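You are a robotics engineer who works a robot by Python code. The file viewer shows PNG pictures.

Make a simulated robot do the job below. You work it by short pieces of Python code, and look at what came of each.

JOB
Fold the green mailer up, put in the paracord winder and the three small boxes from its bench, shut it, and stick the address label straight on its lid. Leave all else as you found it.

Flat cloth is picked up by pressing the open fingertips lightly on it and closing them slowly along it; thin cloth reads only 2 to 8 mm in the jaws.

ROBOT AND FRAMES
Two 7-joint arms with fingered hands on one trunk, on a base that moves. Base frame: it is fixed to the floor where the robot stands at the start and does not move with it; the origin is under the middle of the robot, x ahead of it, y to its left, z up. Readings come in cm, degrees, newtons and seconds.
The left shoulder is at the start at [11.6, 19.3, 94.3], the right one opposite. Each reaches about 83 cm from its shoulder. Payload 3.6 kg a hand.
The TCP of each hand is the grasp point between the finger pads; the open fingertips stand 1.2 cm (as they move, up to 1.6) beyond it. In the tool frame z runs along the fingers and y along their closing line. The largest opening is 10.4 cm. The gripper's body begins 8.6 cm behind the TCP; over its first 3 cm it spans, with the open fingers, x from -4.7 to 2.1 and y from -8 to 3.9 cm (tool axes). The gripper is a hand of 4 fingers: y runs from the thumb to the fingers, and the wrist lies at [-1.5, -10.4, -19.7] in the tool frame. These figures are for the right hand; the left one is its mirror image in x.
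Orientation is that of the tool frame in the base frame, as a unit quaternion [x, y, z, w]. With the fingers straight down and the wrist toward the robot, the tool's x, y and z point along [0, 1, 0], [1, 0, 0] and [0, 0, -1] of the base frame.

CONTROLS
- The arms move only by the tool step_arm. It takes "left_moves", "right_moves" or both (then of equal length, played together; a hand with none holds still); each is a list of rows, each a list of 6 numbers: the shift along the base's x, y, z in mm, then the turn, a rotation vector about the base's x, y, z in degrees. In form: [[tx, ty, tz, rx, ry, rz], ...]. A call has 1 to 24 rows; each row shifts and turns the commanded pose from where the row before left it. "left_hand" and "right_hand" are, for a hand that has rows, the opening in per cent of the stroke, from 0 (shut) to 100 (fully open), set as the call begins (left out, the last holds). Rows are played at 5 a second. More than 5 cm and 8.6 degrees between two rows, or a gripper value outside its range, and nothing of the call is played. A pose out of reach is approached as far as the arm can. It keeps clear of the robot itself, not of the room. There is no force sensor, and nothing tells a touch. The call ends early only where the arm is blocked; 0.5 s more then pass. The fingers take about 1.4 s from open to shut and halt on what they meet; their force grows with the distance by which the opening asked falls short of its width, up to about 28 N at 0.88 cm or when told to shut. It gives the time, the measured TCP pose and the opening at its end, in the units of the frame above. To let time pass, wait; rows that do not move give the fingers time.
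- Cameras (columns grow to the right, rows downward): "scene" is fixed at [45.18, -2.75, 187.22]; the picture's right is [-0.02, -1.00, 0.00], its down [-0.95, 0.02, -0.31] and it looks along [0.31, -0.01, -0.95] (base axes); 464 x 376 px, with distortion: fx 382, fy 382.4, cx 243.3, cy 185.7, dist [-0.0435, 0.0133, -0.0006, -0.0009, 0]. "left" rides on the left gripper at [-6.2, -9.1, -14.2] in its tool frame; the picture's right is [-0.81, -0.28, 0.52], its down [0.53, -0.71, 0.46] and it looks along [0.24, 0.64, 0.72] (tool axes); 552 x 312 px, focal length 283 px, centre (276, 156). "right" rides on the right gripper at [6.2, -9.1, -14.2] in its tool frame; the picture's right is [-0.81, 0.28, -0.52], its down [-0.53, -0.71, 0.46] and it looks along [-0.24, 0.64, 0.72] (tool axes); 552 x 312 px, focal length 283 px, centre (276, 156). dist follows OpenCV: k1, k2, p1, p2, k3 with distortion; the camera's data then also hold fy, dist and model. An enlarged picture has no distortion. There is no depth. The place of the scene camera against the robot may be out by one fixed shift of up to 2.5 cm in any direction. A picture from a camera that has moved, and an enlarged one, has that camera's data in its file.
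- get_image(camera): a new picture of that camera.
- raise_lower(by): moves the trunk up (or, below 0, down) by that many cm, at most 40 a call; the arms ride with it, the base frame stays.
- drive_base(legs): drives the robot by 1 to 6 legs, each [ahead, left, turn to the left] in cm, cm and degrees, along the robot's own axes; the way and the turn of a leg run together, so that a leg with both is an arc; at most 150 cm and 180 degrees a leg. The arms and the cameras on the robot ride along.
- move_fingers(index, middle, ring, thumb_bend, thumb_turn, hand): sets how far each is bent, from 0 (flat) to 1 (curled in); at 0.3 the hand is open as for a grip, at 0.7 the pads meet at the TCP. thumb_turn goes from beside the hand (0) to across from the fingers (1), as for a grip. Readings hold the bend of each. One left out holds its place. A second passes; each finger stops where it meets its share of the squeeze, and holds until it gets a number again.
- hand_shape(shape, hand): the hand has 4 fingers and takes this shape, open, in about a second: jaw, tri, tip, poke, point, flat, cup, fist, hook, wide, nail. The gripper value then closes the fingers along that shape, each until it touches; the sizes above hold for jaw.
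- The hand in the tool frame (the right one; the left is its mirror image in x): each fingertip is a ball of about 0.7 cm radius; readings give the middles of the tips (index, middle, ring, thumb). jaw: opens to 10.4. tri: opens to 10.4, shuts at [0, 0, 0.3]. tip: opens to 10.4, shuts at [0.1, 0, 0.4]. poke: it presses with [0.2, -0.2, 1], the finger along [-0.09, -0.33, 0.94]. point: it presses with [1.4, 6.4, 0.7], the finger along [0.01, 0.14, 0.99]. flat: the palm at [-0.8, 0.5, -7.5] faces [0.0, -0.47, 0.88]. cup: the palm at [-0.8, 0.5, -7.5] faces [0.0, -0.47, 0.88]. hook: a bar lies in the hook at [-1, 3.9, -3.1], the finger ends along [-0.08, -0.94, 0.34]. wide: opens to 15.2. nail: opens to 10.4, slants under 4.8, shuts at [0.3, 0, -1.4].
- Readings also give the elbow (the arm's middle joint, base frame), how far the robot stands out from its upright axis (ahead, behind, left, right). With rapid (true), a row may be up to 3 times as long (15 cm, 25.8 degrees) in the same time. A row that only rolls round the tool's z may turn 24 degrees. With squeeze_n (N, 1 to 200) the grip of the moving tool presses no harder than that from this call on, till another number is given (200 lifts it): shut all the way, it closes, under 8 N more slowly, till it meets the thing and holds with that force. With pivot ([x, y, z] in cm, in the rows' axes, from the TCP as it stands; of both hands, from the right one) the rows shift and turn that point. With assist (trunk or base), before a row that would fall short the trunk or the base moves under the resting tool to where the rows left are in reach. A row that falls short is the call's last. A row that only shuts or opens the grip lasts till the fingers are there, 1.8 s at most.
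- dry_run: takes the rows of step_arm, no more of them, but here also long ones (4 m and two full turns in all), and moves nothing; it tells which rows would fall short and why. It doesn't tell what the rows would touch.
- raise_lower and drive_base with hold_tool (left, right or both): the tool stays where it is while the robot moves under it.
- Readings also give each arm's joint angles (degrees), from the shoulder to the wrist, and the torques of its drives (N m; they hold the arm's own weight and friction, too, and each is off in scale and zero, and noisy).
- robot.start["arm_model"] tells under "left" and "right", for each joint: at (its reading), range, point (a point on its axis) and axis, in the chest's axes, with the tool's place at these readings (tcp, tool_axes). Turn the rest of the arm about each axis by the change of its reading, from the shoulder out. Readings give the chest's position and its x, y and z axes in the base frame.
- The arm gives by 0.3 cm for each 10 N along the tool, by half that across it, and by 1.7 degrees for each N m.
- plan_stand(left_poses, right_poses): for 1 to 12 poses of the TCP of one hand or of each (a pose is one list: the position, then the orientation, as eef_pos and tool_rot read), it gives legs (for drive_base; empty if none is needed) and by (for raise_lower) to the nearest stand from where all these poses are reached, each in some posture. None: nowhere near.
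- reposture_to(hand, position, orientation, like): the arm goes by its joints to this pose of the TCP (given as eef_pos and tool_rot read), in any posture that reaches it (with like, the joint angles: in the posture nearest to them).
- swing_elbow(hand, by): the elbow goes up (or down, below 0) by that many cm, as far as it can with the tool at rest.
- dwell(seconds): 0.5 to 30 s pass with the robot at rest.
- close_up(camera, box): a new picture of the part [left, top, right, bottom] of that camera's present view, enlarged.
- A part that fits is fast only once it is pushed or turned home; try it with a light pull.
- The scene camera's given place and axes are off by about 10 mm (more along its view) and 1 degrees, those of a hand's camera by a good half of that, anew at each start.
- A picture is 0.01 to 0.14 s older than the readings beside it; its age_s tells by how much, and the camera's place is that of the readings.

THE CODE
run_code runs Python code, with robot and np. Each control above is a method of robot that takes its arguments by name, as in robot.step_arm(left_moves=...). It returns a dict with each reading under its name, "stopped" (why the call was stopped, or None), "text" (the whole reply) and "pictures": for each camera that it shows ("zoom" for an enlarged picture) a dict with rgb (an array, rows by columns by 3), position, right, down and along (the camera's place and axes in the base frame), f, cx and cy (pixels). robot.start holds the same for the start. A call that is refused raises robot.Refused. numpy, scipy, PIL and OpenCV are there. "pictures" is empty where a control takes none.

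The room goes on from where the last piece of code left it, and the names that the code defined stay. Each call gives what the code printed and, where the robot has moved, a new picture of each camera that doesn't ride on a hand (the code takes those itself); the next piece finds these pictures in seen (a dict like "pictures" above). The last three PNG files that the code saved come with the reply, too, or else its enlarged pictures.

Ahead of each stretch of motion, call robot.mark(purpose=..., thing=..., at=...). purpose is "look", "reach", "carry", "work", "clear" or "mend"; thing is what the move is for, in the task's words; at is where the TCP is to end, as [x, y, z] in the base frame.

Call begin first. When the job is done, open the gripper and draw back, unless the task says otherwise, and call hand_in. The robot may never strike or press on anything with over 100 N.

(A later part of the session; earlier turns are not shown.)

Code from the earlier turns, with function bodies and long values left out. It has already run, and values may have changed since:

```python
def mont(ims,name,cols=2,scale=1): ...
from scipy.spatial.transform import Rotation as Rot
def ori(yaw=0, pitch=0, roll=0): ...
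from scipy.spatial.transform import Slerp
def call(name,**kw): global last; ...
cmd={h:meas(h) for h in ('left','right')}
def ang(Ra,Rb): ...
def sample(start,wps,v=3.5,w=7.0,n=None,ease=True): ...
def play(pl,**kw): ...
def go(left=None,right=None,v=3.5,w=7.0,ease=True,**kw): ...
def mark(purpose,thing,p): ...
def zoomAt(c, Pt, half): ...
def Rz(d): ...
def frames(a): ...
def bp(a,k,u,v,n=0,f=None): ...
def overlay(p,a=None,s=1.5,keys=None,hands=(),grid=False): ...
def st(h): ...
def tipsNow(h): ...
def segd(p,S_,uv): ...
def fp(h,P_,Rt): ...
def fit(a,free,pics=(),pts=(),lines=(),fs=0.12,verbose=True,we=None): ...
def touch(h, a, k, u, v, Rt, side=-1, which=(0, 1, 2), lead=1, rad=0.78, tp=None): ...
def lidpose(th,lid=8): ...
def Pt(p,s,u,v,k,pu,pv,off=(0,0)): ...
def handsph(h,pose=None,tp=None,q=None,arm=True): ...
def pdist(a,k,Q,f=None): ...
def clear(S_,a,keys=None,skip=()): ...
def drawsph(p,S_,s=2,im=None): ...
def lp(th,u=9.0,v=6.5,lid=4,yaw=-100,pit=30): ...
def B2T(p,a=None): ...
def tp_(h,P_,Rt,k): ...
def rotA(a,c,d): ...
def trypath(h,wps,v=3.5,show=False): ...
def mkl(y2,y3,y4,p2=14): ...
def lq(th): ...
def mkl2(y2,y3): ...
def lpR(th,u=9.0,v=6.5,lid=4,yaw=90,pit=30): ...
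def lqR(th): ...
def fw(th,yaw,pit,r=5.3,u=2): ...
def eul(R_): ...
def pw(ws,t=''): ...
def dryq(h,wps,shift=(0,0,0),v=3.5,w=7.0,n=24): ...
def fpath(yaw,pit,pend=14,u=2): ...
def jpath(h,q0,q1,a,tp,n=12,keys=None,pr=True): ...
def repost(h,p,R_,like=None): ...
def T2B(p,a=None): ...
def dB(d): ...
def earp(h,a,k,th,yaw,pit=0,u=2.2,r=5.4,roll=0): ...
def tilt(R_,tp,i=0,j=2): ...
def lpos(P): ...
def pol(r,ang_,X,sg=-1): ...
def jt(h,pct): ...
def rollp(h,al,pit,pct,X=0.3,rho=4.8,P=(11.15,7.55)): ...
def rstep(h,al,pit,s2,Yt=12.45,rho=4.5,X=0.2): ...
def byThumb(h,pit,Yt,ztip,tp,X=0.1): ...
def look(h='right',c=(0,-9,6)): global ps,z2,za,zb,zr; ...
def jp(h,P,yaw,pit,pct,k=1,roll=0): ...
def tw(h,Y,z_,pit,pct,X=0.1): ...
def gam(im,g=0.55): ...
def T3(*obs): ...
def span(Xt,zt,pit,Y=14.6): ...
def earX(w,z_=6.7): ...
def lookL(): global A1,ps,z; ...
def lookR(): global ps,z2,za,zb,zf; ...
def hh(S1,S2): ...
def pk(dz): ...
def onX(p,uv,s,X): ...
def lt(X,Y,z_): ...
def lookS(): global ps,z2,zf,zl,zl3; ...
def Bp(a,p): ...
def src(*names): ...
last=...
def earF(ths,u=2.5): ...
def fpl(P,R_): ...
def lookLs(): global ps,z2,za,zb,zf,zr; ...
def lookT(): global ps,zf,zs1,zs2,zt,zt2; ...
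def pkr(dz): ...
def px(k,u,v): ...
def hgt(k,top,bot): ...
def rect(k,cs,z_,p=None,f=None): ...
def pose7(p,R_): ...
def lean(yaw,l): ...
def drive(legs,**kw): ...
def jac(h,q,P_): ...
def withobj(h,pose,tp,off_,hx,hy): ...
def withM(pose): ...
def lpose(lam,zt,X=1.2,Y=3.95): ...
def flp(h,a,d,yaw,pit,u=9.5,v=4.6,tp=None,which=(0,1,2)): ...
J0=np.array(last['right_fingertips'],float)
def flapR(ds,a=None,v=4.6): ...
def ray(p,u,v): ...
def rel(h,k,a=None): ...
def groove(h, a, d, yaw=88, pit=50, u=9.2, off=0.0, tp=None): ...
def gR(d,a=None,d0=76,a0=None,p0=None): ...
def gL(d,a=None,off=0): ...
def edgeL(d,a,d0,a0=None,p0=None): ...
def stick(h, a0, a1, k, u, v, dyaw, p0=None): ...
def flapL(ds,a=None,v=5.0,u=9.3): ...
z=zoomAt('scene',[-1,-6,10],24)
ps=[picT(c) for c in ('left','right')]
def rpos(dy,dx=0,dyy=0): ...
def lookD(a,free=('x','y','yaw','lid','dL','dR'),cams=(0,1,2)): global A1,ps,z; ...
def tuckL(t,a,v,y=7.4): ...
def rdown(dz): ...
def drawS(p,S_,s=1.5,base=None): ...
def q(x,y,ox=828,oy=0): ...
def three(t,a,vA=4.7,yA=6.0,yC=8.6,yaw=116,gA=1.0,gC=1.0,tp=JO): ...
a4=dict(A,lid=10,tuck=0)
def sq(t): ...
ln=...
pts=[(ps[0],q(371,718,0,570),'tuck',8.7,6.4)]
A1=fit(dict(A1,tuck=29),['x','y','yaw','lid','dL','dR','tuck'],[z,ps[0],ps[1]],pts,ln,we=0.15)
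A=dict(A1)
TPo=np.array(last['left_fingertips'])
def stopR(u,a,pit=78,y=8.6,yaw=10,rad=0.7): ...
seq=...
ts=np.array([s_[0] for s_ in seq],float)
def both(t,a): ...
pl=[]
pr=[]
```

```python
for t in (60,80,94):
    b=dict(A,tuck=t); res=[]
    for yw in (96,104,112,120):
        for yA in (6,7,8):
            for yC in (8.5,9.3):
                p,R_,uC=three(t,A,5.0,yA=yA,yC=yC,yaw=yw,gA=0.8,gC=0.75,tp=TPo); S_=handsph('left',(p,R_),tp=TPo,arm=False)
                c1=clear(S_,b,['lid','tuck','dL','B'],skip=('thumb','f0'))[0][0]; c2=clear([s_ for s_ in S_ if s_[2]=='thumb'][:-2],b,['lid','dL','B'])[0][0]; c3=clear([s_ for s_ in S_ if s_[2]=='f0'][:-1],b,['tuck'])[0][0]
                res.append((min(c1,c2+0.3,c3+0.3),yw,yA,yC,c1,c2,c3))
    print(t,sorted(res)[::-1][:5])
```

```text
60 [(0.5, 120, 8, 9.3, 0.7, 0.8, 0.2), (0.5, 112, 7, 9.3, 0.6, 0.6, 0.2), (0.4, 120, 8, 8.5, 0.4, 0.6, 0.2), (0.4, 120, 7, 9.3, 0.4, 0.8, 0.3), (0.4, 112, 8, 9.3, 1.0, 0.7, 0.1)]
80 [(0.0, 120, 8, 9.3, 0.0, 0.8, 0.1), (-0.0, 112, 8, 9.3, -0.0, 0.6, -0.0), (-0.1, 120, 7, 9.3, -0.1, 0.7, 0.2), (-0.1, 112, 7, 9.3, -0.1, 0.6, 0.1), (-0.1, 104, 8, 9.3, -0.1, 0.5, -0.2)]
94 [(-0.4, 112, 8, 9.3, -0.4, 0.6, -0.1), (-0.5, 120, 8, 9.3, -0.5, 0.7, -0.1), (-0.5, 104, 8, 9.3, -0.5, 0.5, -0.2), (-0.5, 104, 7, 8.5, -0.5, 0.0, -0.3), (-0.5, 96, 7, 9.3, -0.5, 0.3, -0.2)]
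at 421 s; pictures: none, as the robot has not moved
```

```python
seq=((30,4.7,11.1,79,112,5.8),(40,4.75,10.7,79,112,6.3),(50,4.8,10.2,80,113,6.8),(65,4.9,9.3,80,114,7.5),(80,5.0,8.3,79,115,7.9),(95,5.1,7.3,78,115,8.0))
ts=np.array([s_[0] for s_ in seq],float)
def both(t,a):
    v,u,pt,yw,yA=[np.interp(t,ts,[s_[i] for s_ in seq]) for i in (1,2,3,4,5)]
    return three(t,a,v,yA=yA,yC=8.5+(yA-5.8)*0.36,yaw=yw,gA=0.45,gC=0.33,tp=TPo)[:2],stopR(u,a,pt,rad=0.45,y=8.6+(yA-5.8)*0.45)
pl=[];pr=[]
for t in (34,40,47,54,61,68,73):
    l_,r_=both(t,A); pl.append(l_); pr.append(r_)
mark('work','tuck flap of the mailer lid',pl[-1][0])
r=play({'left':pl,'right':pr})
lookD(dict(A,tuck=70),('x','y','yaw','lid','tuck'))
print(rel('left','tuck',A1)[0],rel('left','lid',A1)[3]); print(rel('right','lid',A1)); st('left'); st('right')
```

```text
left t 422.9 at [ 0.39  4.95 18.34] err [0.33 0.23 0.99] rot err [-0.8  0.9  0.1] w 8.84 q [48.1, 17.7, -4.0, 95.0, 114.8, -69.4, -104.1]
right t 422.9 at [ 0.58  5.48 15.26] err [-0.41 -0.36  0.06] rot err [-0.2 -0.1 -0.3] w 0.01 q [65.7, 35.5, -69.9, 96.9, 51.9, 35.1, -5.4]
{'x': 3.33, 'y': -4.01, 'yaw': 49.37, 'lid': 19.31, 'tuck': 81.45} median res 0.1 n 439
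[ 7.23  2.92 -1.44] [ 8.45  6.32 -1.68]
[[8.83 8.44 0.34]
 [7.25 8.32 0.2 ]
 [5.56 8.68 0.29]
 [8.2  7.92 0.61]]
left bend [0.34, 0.93, 0.95, 0.38, 0.97] tips [[0.04, 5.37, 0.43], [0.9, -0.44, -4.66], [2.43, -0.72, -5.56], [-0.29, -5.63, 0.21]] tq [-0.3, 4.92, -7.2, 1.03, -3.12, -4.34, -0.09] 
 tipsT [[-1.22, 1.78, 22.39], [-1.13, 9.17, 19.96], [-0.29, 10.47, 20.87], [2.22, 7.67, 13.75]]
right bend [0.71, 0.72, 0.71, 0.71, 1.0] tips [[0.53, 0.1, 0.27], [-1.05, 0.02, 0.33], [-2.72, 0.28, -0.04], [-0.08, -0.5, 0.2]] tq [11.06, -3.24, 9.45, 4.59, 0.39, 0.24, -0.08] 
 tipsT [[0.31, 6.03, 15.31], [1.62, 5.13, 15.22], [2.78, 3.9, 15.55], [0.7, 5.52, 14.73]]
at 425 s; pictures: scene, a.png
```

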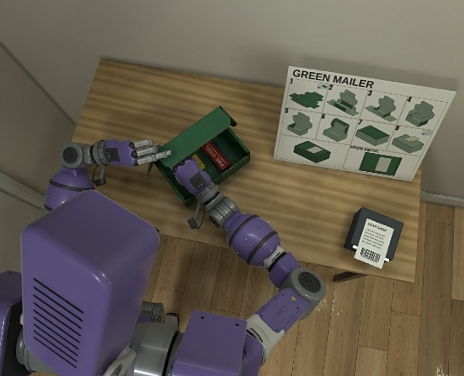

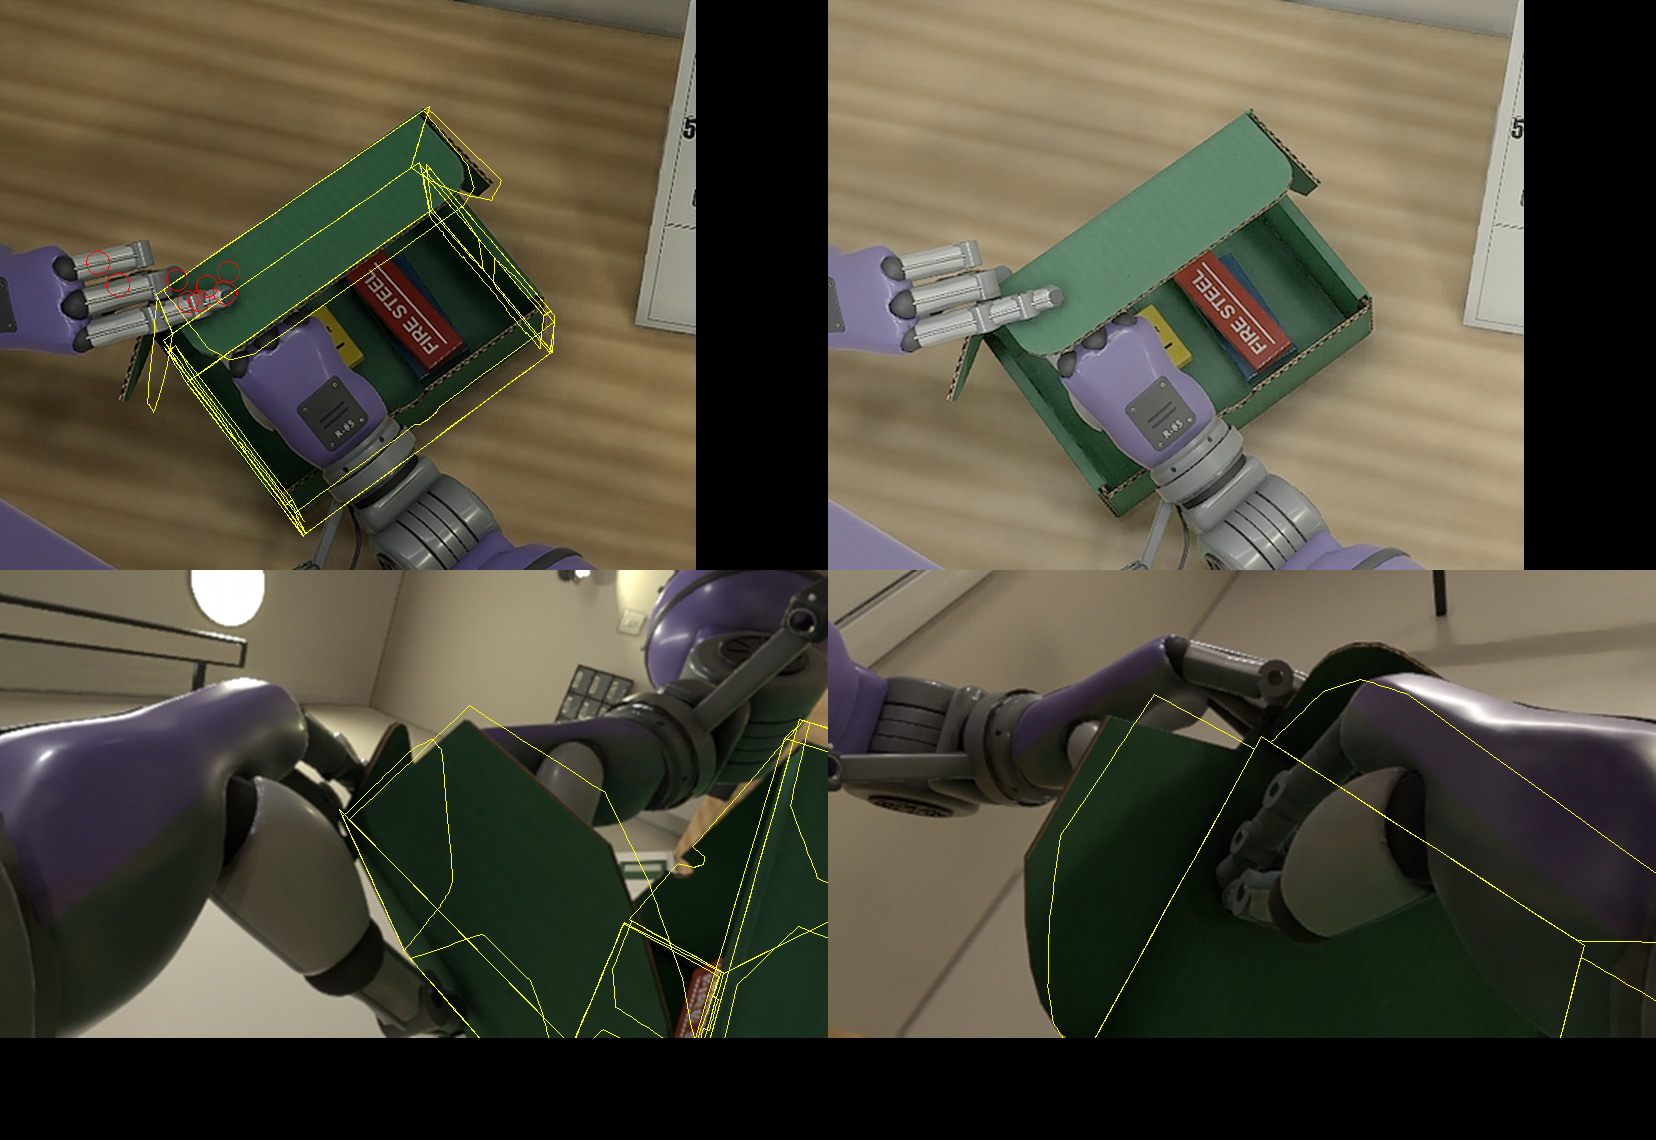

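```python
pts=[(z,q(1251,111),'lid',-10.5,14.5),(z,q(1318,182),'dR',11.55,6.35),(z,q(1308,195),'dR',6.4,6.35),(z,q(948,398),'dL',11.55,6.35),(z,q(1367,300),'F',-11.28,7.2),(z,q(1102,494),'F',11.28,7.2),
 (ps[0],q(464,721,0,570),'dL',11.55,6.35),(ps[0],q(610,848,0,570),'dL',6.4,6.35),(ps[1],q(1112,717,828,570),'dL',11.55,6.35),(ps[1],q(1026,858,828,570),'dL',6.4,6.35)]
ln=[(z,q(1180,262),'tuck',(-8,6.65),(8,6.65)),(z,q(1260,208),'tuck',(-8,6.65),(8,6.65)),(z,q(1100,320),'tuck',(-8,6.65),(8,6.65))]
A1=fit(dict(A1,lid=26,tuck=60,dL=30),['x','y','yaw','lid','dL','dR','tuck'],[],pts,ln,fs=0.3)
A1=fit(A1,['x','y','yaw','lid','dL','dR','tuck'],[z,ps[0],ps[1]],pts,ln,we=0.15)
mont([overlay(z,A1,1.5,hands=['left','right']),gam(overlay(z,None,1.5)),overlay(ps[0],A1,1.5),overlay(ps[1],A1,1.5)],'a.png')
print(rel('left','tuck',A1)[0],rel('left','lid',A1)[3]); print(rel('right','lid',A1))
print(clear(handsph('left',arm=False),A1)[:5],clear(handsph('right',arm=False),A1)[:5])
z2=zoomAt('left',bp(A1,'lid',9,14.5),5); z3=zoomAt('scene',bp(A1,'lid',9,14.5),6); z4=zoomAt('left',bp(A1,'lid',10.5,2),5);z5=zoomAt('right',bp(A1,'lid',9,14.5),6)
mont([gam(gam(overlay(q_,None,1.5))) for q_ in (z2,z3,z4,z5)],'b.png')
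```

```text
{'x': 4.43, 'y': -2.37, 'yaw': 49.24, 'lid': 26.45, 'dL': 37.69, 'dR': 74.63, 'tuck': 54.01} median res 0.082 n 23
{'x': 4.37, 'y': -2.66, 'yaw': 49.44, 'lid': 25.66, 'dL': 37.17, 'dR': 75.47, 'tuck': 55.09} median res 0.015 n 462
[ 7.14  3.51 -0.78] [ 8.35  6.69 -0.79]
[[8.73 9.03 0.99]
 [7.16 8.89 0.86]
 [5.47 9.26 0.91]
 [8.11 8.54 1.31]]
[(0.0, 'lid', 'thumb'), (0.1, 'tuck', 'f0'), (0.7, 'dL', 'thumb'), (5.9, 'iL', 'thumb'), (5.9, 'sL', 'thumb')] [(0.1, 'lid', 'f1'), (1.1, 'tuck', 'f1'), (1.3, 'dL', 'f0'), (2.4, 'F', 'wrist'), (3.0, 'eFL', 'cam')]
at 430 s; pictures: a.png, b.png
```

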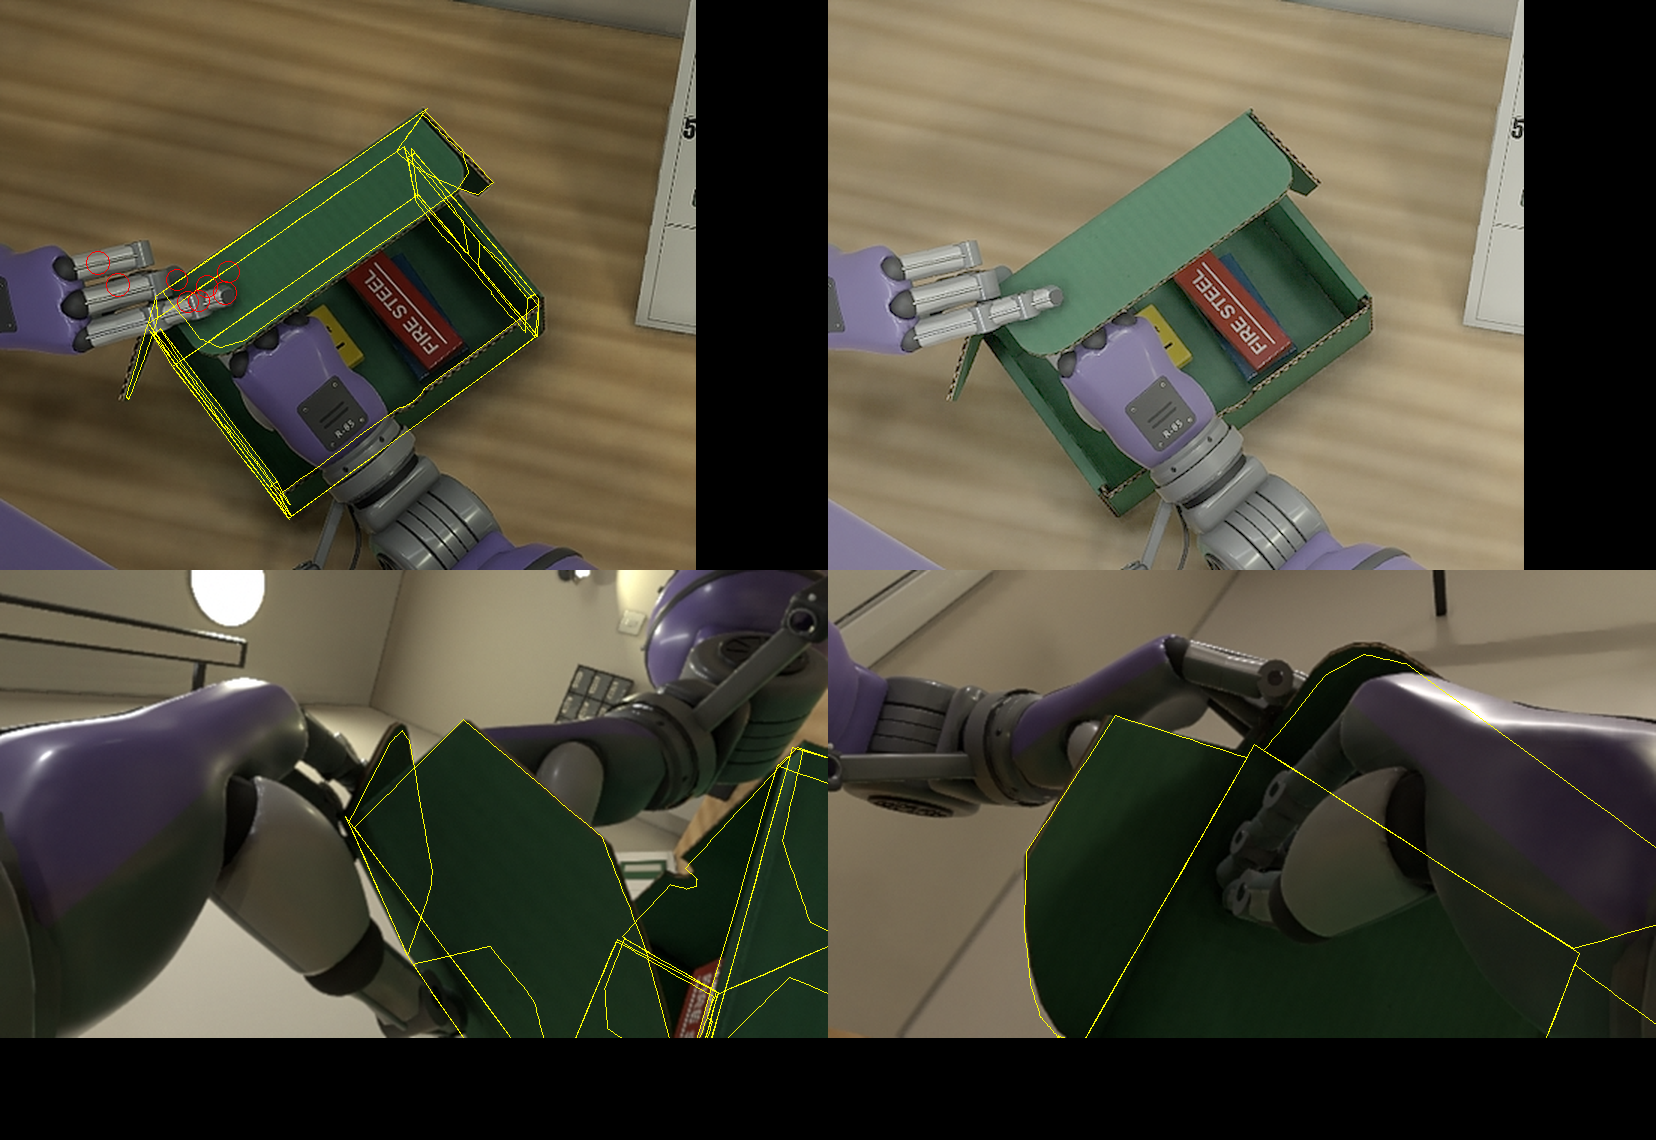

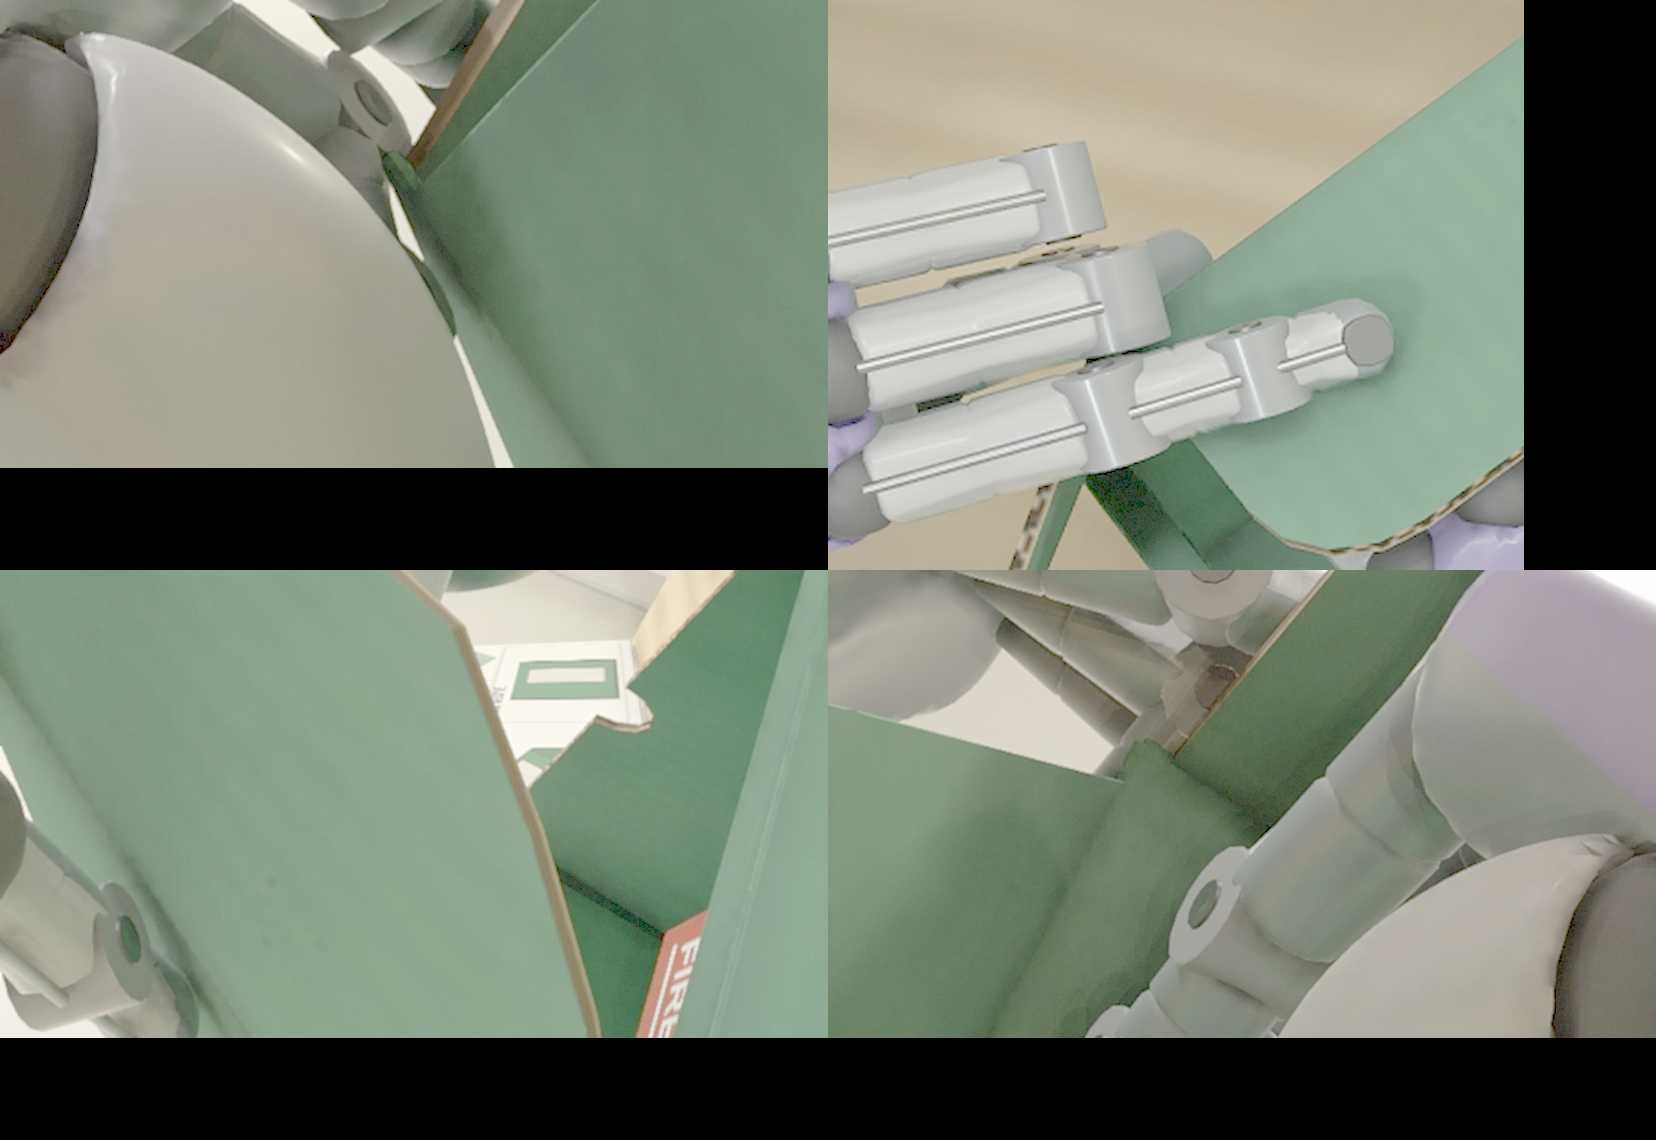

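```python
A=dict(A1); yb=A['yaw']
p0,R0=cmd['left']; pa,Ra,_=three(15,dict(A,lid=14),5.2,yA=7,yC=9,yaw=112,gA=2.2,gC=2.0,tp=TPo)
Rm=Slerp([0,1],Rot.from_matrix([R0,Ra]))
wl=[(p0+dB([0.9,0,1.6]),Rm(0.15).as_matrix(),1.2),(p0*0.4+pa*0.6+[0,0,0.8],Rm(0.6).as_matrix(),2),(pa,Ra,2.2),(pa+dB([2.5,5.0,0]),Ra)]
print([T2B(w[0]).round(1) for w in wl],dryq('left',wl))
mark('clear','tuck flap of the mailer lid',wl[-1][0])
r=go(left=wl)
r=call('hand_shape',shape='jaw',hand='left')
lookD(dict(A,tuck=20,lid=15,dL=44,dR=71),('x','y','yaw','lid','tuck','dL','dR'))
print(rel('right','lid',A1)); st('left')
```

```text
[array([ 3.7,  8.1, 19. ]), array([ 5.5,  8.2, 20.6]), array([ 7.3,  8.2, 21.4]), array([ 9.8, 13.2, 21.4])] every row is in reach
left t 434.7 at [ 0.98 13.53 21.34] err [ 0.28  0.18 -0.08] rot err [ 0.3  0.3 -0.2] w 9.75 q [44.0, 21.7, 5.8, 95.4, 124.3, -65.1, -85.8]
{'x': 4.66, 'y': -2.21, 'yaw': 53.1, 'lid': 12.65, 'tuck': 19.08, 'dL': 34.95, 'dR': 73.1} median res 0.083 n 367
[[8.31 8.55 2.27]
 [6.69 8.34 2.37]
 [4.97 8.69 2.42]
 [7.6  7.93 2.6 ]]
left bend [0.3, 0.35, 0.35, 0.33, 0.97] tips [[-0.59, 5.78, 0.18], [1.11, 5.23, 0.45], [2.82, 5.24, 0.19], [-0.08, -5.94, 0.24]] tq [7.89, 6.46, 4.23, 6.58, 0.96, 0.31, -0.03] 
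 tipsT [[0.37, 11.2, 26.65], [2.01, 11.91, 26.37], [3.38, 12.89, 26.77], [1.26, 15.18, 15.65]]
at 436 s; pictures: scene, a.png
```

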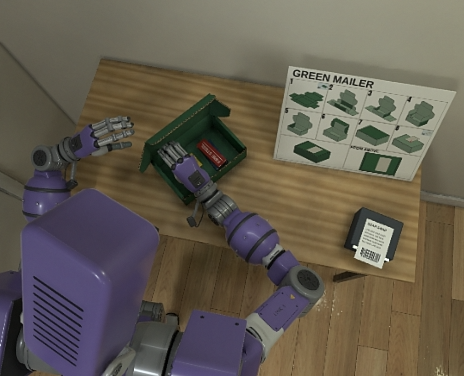

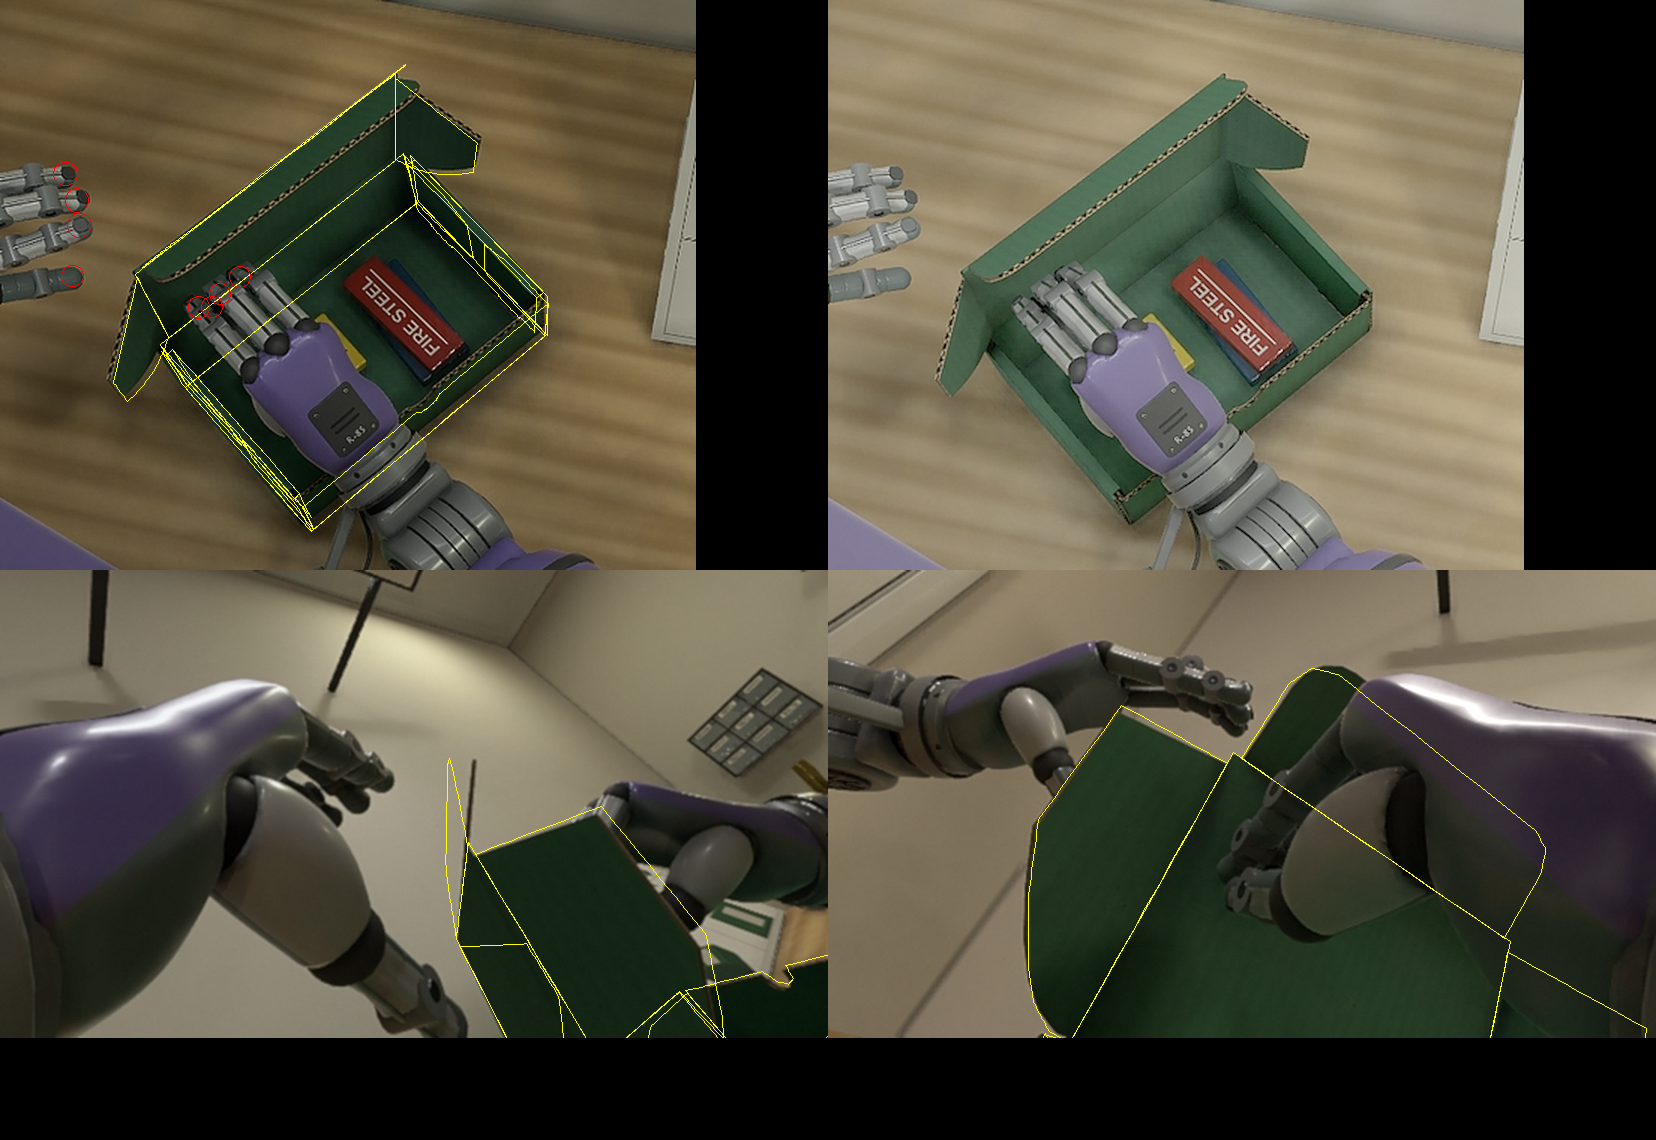

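```python
pts=[(z,q(1223,75),'lid',-10.5,14.5),(z,q(964,273),'lid',10.5,14.5),(z,q(1308,137),'dR',11.55,6.35),(z,q(1302,167),'dR',6.4,6.35),(z,q(938,382),'dL',11.55,6.35),(z,q(954,398),'dL',6.4,6.35),(z,q(1367,295),'F',-11.28,7.2),(z,q(1117,497),'F',11.28,7.2)]
ln=[(z,q(1130,180),'tuck',(-8,6.65),(8,6.65)),(z,q(1210,118),'tuck',(-8,6.65),(8,6.65)),(z,q(1040,250),'tuck',(-8,6.65),(8,6.65))]
A1=fit(dict(A1,tuck=35,dL=34),['x','y','yaw','lid','dL','dR','tuck'],[],pts,ln,fs=0.3)
A1=fit(A1,['x','y','yaw','lid','dL','dR','tuck'],[z,ps[0],ps[1]],pts,ln,we=0.15)
mont([overlay(z,A1,1.5,hands=['left','right']),overlay(ps[0],A1,1.5)],'a.png')
A=dict(A1); yb=A['yaw']
AF=dict(A,x=1.0,y=-2.5,yaw=18)
def wallg(a,z_=5.95,y=-5.3): return B2T([-7.9,y,z_],a),ori(a['yaw'],8)
wr=[(B2T([-1.5,4.5,15.5]),ori(yb+3,62)),(B2T([-6.5,-2,14]),ori(yb,30)),(B2T([-7.9,-5.2,10.2]),ori(yb,11)),wallg(A)+(1.6,)]
def mix(a,b,s): return {k:a[k]*(1-s)+b[k]*s for k in a}
wturn=[wallg(mix(A,AF,s))+(1.5,) for s in (0.25,0.5,0.75,1)]
print(dryq('right',wr+wturn)); Q=trypath('right',wr+wturn)
for ps1,q_ in zip(sample(cmd['right'],wr),trypath('right',wr)):
    print(T2B(ps1[0]).round(1),clear(handsph('right',ps1,tp=jt('right',20),q=q_),A)[:3])
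JL=J0*np.array([-1,1,1])
def flapL(d,a,v=4.6,u=10.2): return flp('left',a,d,np.interp(d,[30,100],[88,84]),52,tp=JL,v=v,u=u)
wait=flapL(10,AF); print(wait[0],T2B(wait[0]),cmd['left'][0]); wl=[(wait[0]+Rz(18)@np.array([1.0,2.5,0]),wait[1])]; print(dryq('left',wl))
for s in (0,0.25,0.5,0.75,1): print(clear(handsph('left',wl[-1],tp=JL,arm=False),mix(A,AF,s))[:1])
```

```text
{'x': 5.17, 'y': -1.4, 'yaw': 52.61, 'lid': 16.36, 'dL': 36.44, 'dR': 67.36, 'tuck': 29.24} median res 0.076 n 19
{'x': 5.1, 'y': -1.53, 'yaw': 52.65, 'lid': 15.71, 'dL': 36.75, 'dR': 68.55, 'tuck': 30.15} median res 0.01 n 386
every row is in reach
right n 20 maxerr 0.1 at 5 maxstep [ 7.  6.  4.  6. 12.  8. 14.] min [ 67.  38. -83.  97.  26. -69.  -9.] max [101.  59. -69. 131.  84.  31.  63.] end [ 83.  53. -75. 131.  26. -69.  63.]
right n 14 maxerr 0.1 at 6 maxstep [7. 6. 4. 5. 7. 8. 3.] min [ 67.  38. -83.  97.  53. -39.  -9.] max [101.  59. -69. 113.  84.  31.   3.] end [ 99.  50. -83.  97.  82. -38.  -9.]
[ 2.4  7.1 15.3] [(2.2, 'lid', 'f1'), (3.3, 'dL', 'f0'), (3.6, 'tuck', 'f1')]
[ 0.6  5.9 15.4] [(3.8, 'lid', 'f1'), (4.3, 'tuck', 'f1'), (5.3, 'F', 'thumb')]
[-1.3  4.6 15.5] [(5.0, 'tuck', 'f1'), (5.5, 'lid', 'f1'), (5.7, 'F', 'thumb')]
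[-2.4  3.3 15.2] [(5.5, 'tuck', 'f1'), (6.1, 'F', 'thumb'), (6.5, 'lid', 'f1')]
[-3.5  1.9 14.9] [(6.0, 'F', 'thumb'), (6.0, 'tuck', 'f1'), (7.5, 'lid', 'f1')]
[-4.5  0.6 14.6] [(5.6, 'F', 'thumb'), (6.6, 'tuck', 'f1'), (8.0, 'lid', 'f1')]
[-5.6 -0.8 14.3] [(5.1, 'F', 'thumb'), (7.2, 'tuck', 'f1'), (8.5, 'lid', 'f1')]
[-6.6 -2.1 13.9] [(4.8, 'F', 'thumb'), (7.9, 'tuck', 'f1'), (8.4, 'dR', 'f2')]
[-7.  -3.2 12.5] [(3.7, 'F', 'thumb'), (6.8, 'iR', 'f2'), (6.8, 'sR', 'f2')]
[-7.5 -4.4 11.2] [(2.7, 'F', 'thumb'), (4.9, 'iR', 'f2'), (4.9, 'sR', 'f2')]
[-7.9 -5.2  9.8] [(1.9, 'F', 'thumb'), (3.2, 'iR', 'f2'), (3.2, 'sR', 'f2')]
[-7.9 -5.2  8.3] [(1.1, 'F', 'thumb'), (2.3, 'iR', 'f2'), (2.3, 'sR', 'f2')]
[-7.9 -5.3  6.7] [(1.0, 'F', 'f0'), (2.1, 'iR', 'f2'), (2.1, 'sR', 'f2')]
[-7.9 -5.3  6. ] [(1.0, 'F', 'f0'), (2.0, 'iR', 'f2'), (2.0, 'sR', 'f2')]
[ 2.62 14.64 17.16] [11.35 11.79 17.16] [ 0.7  13.35 21.42]
every row is in reach
[(6.3, 'dL', 'f0')]
[(5.8, 'dL', 'f0')]
[(5.5, 'dL', 'f0')]
[(5.0, 'dL', 'f0')]
[(4.5, 'dL', 'f0')]
at 436 s; pictures: scene, a.png
```

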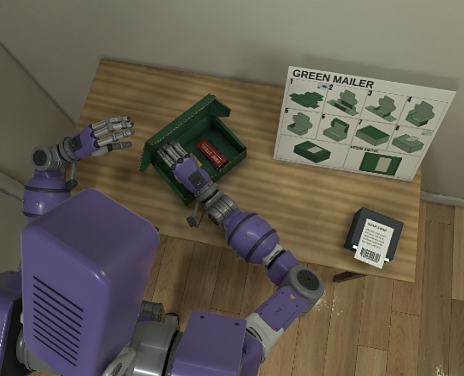

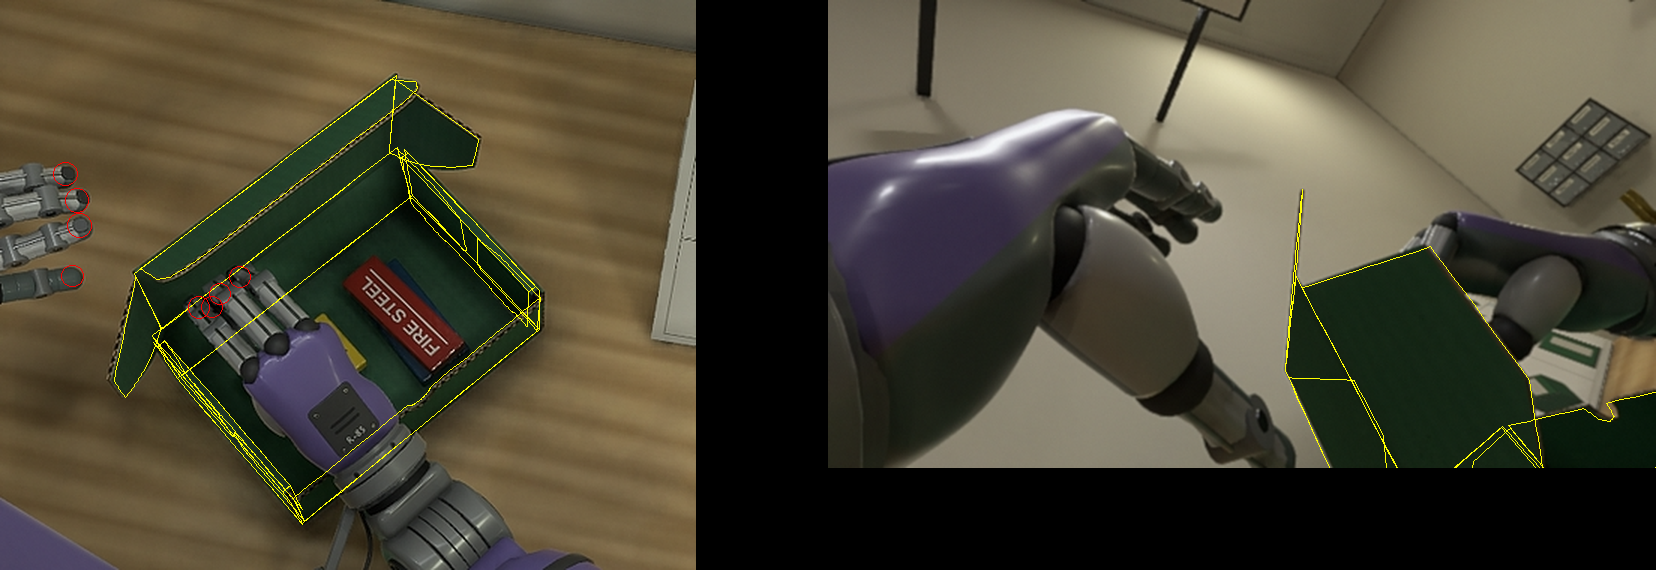

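```python
mark('reach','front wall of the mailer',wr[-1][0])
wl=[(wait[0]+Rz(18)@np.array([0.3,2.0,0]),wait[1])]
r=go(left=wl,right=wr,left_hand=0,right_hand=20,squeeze_n=20)
lookD(A,('x','y','yaw'))
print(rel('right','F',A1)); st('right'); st('left')
```

```text
left t 439.4 at [ 2.38 16.67 16.79] err [ 0.09  0.03 -0.37] rot err [-0.1  0.2 -0.1] w 0.72 q [53.3, 34.6, -3.7, 87.0, 116.9, -70.5, -68.5]
right t 439.4 at [  4.61 -10.88   6.05] err [0.09 0.14 0.1 ] rot err [ 0.  -0.2  0. ] w 2.03 q [102.1, 49.9, -87.6, 96.9, 83.4, -36.0, -7.9]
{'x': 4.96, 'y': -1.64, 'yaw': 51.81} median res 0.106 n 900
[[-4.77  5.8   1.97]
 [-6.5   5.79  2.06]
 [-8.2   6.24  2.13]
 [-5.56  5.47 -1.56]]
right bend [0.62, 0.62, 0.62, 0.62, 1.0] tips [[0.64, 1.65, 0.35], [-1.09, 1.71, 0.37], [-2.79, 1.8, -0.07], [-0.09, -1.91, 0.36]] tq [10.9, 2.01, 9.9, 2.0, 0.12, 1.09, 0.09] 
 tipsT [[5.13, -9.15, 5.94], [6.54, -10.15, 5.93], [7.91, -11.16, 6.38], [3.57, -12.4, 5.42]]
left bend [0.69, 0.67, 0.68, 0.65, 1.0] tips [[-0.58, 0.72, 0.49], [1.16, 1.01, 0.43], [2.71, 1.04, -0.01], [-0.07, -1.47, 0.25]] tq [8.45, 9.16, 6.42, 6.09, 0.91, 0.57, 0.02] 
 tipsT [[2.12, 15.69, 17.06], [3.8, 16.16, 17.32], [5.14, 17.0, 17.61], [2.07, 17.31, 15.48]]
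at 439 s; pictures: scene, a.png
```

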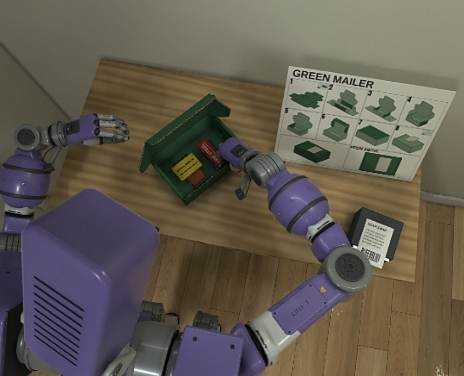

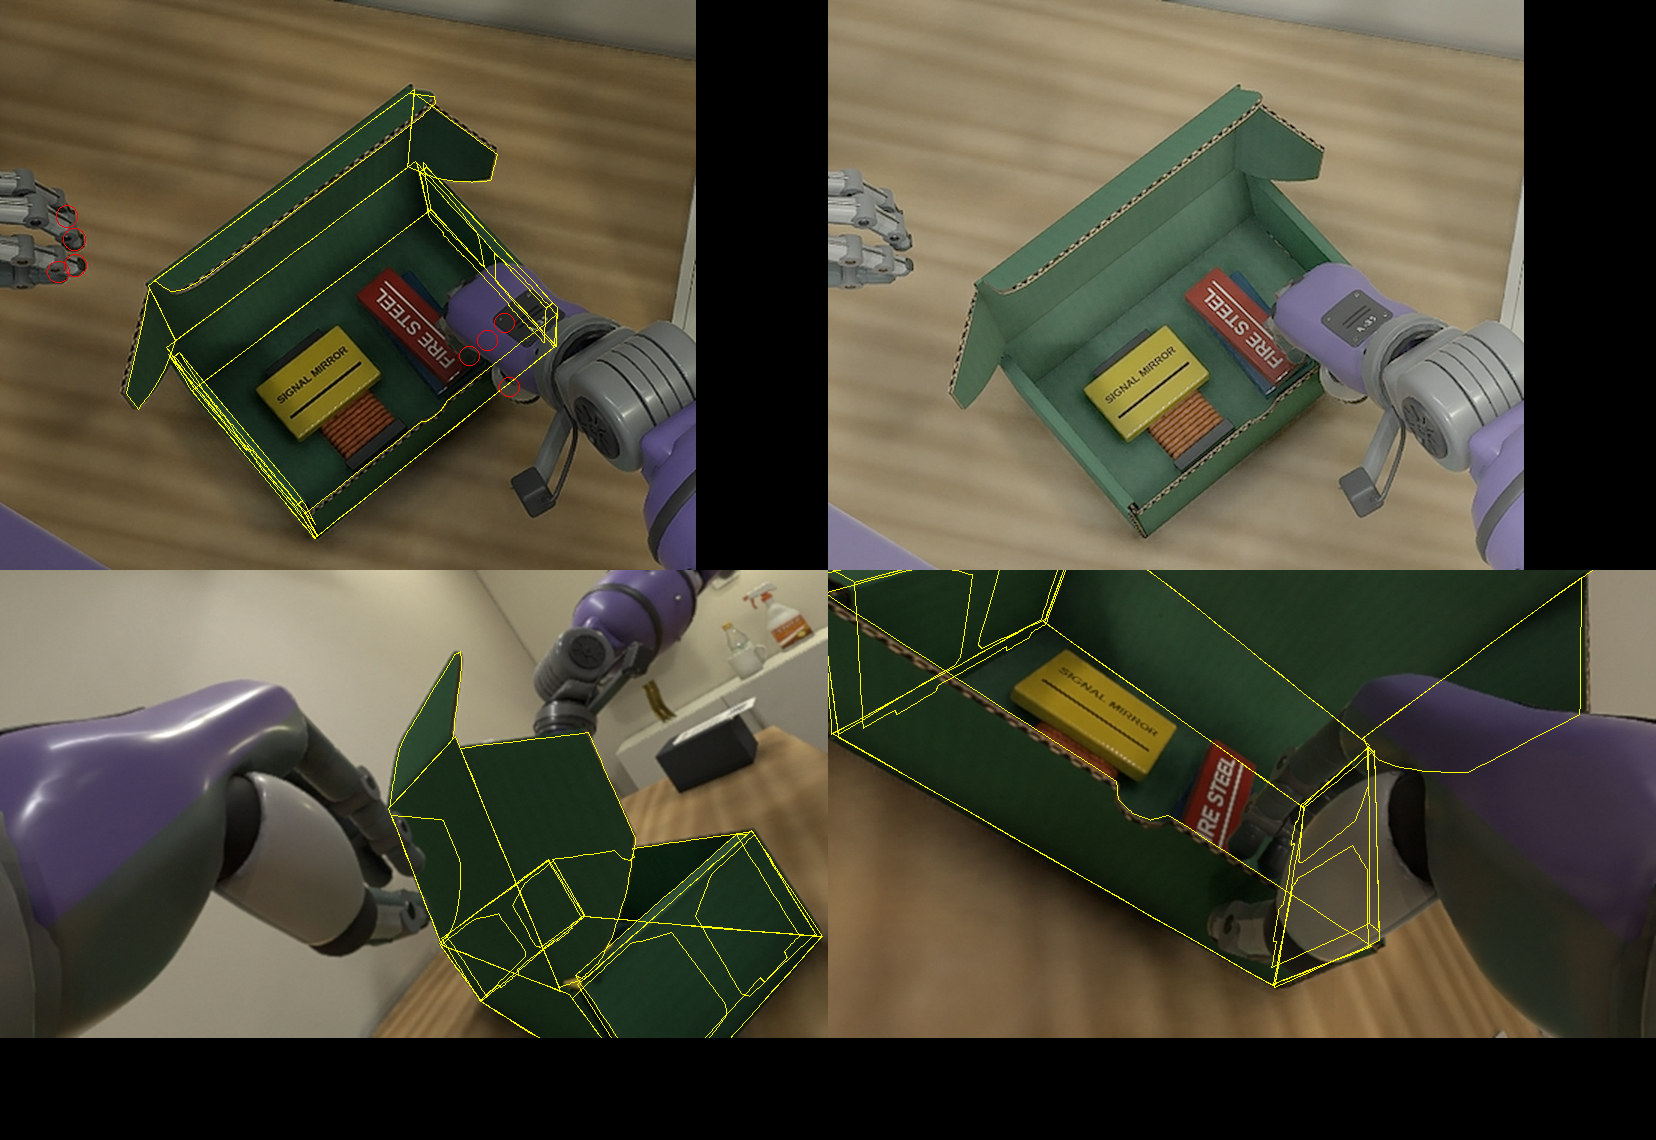

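```python
A=dict(A1); AF=dict(A,x=1.0,y=-2.5,yaw=18)
g=wallg(A); g=(g[0]+dB([-0.05,0,0]),g[1])
r=play({'right':[g]*5},right_hand=0,squeeze_n=20); print(last['right_width'])
wturn=[wallg(mix(A,AF,s))+(1.5,) for s in (0.25,0.5,0.75,1)]
mark('mend','green mailer (turn it back into reach)',wturn[-1][0])
r=go(right=wturn,w=4.5)
lookD(AF,('x','y','yaw','lid'))
print(rel('right','F',A1)); st('right')
```

```text
right t 441.0 at [  4.12 -11.02   6.02] err [-0.09  0.14  0.07] rot err [-0.2  0.3  0. ] w 0.01 q [102.1, 50.6, -87.8, 98.1, 81.9, -36.3, -5.7]
0.01
right t 443.1 at [-4.59 -9.97  6.1 ] err [0.28 0.01 0.15] rot err [ 0.  -0.3 -0.1] w 0.01 q [88.4, 53.8, -81.6, 130.1, 25.2, -66.8, 66.7]
{'x': 1.3, 'y': -2.83, 'yaw': 16.58, 'lid': 14.0} median res 0.11 n 860
[[-4.45  5.71  0.54]
 [-6.12  5.69  0.6 ]
 [-7.97  6.11  0.67]
 [-5.09  5.94 -0.55]]
right bend [0.7, 0.71, 0.71, 0.7, 1.0] tips [[0.7, 0.42, 0.39], [-0.97, 0.44, 0.41], [-2.82, 0.5, 0.0], [0.09, -0.66, 0.06]] tq [8.64, 2.69, 9.12, 2.95, -0.76, 0.25, 0.12] 
 tipsT [[-4.36, -9.16, 5.77], [-3.82, -10.74, 5.76], [-3.25, -12.5, 6.18], [-5.23, -10.08, 5.95]]
at 443 s; pictures: scene, a.png
```

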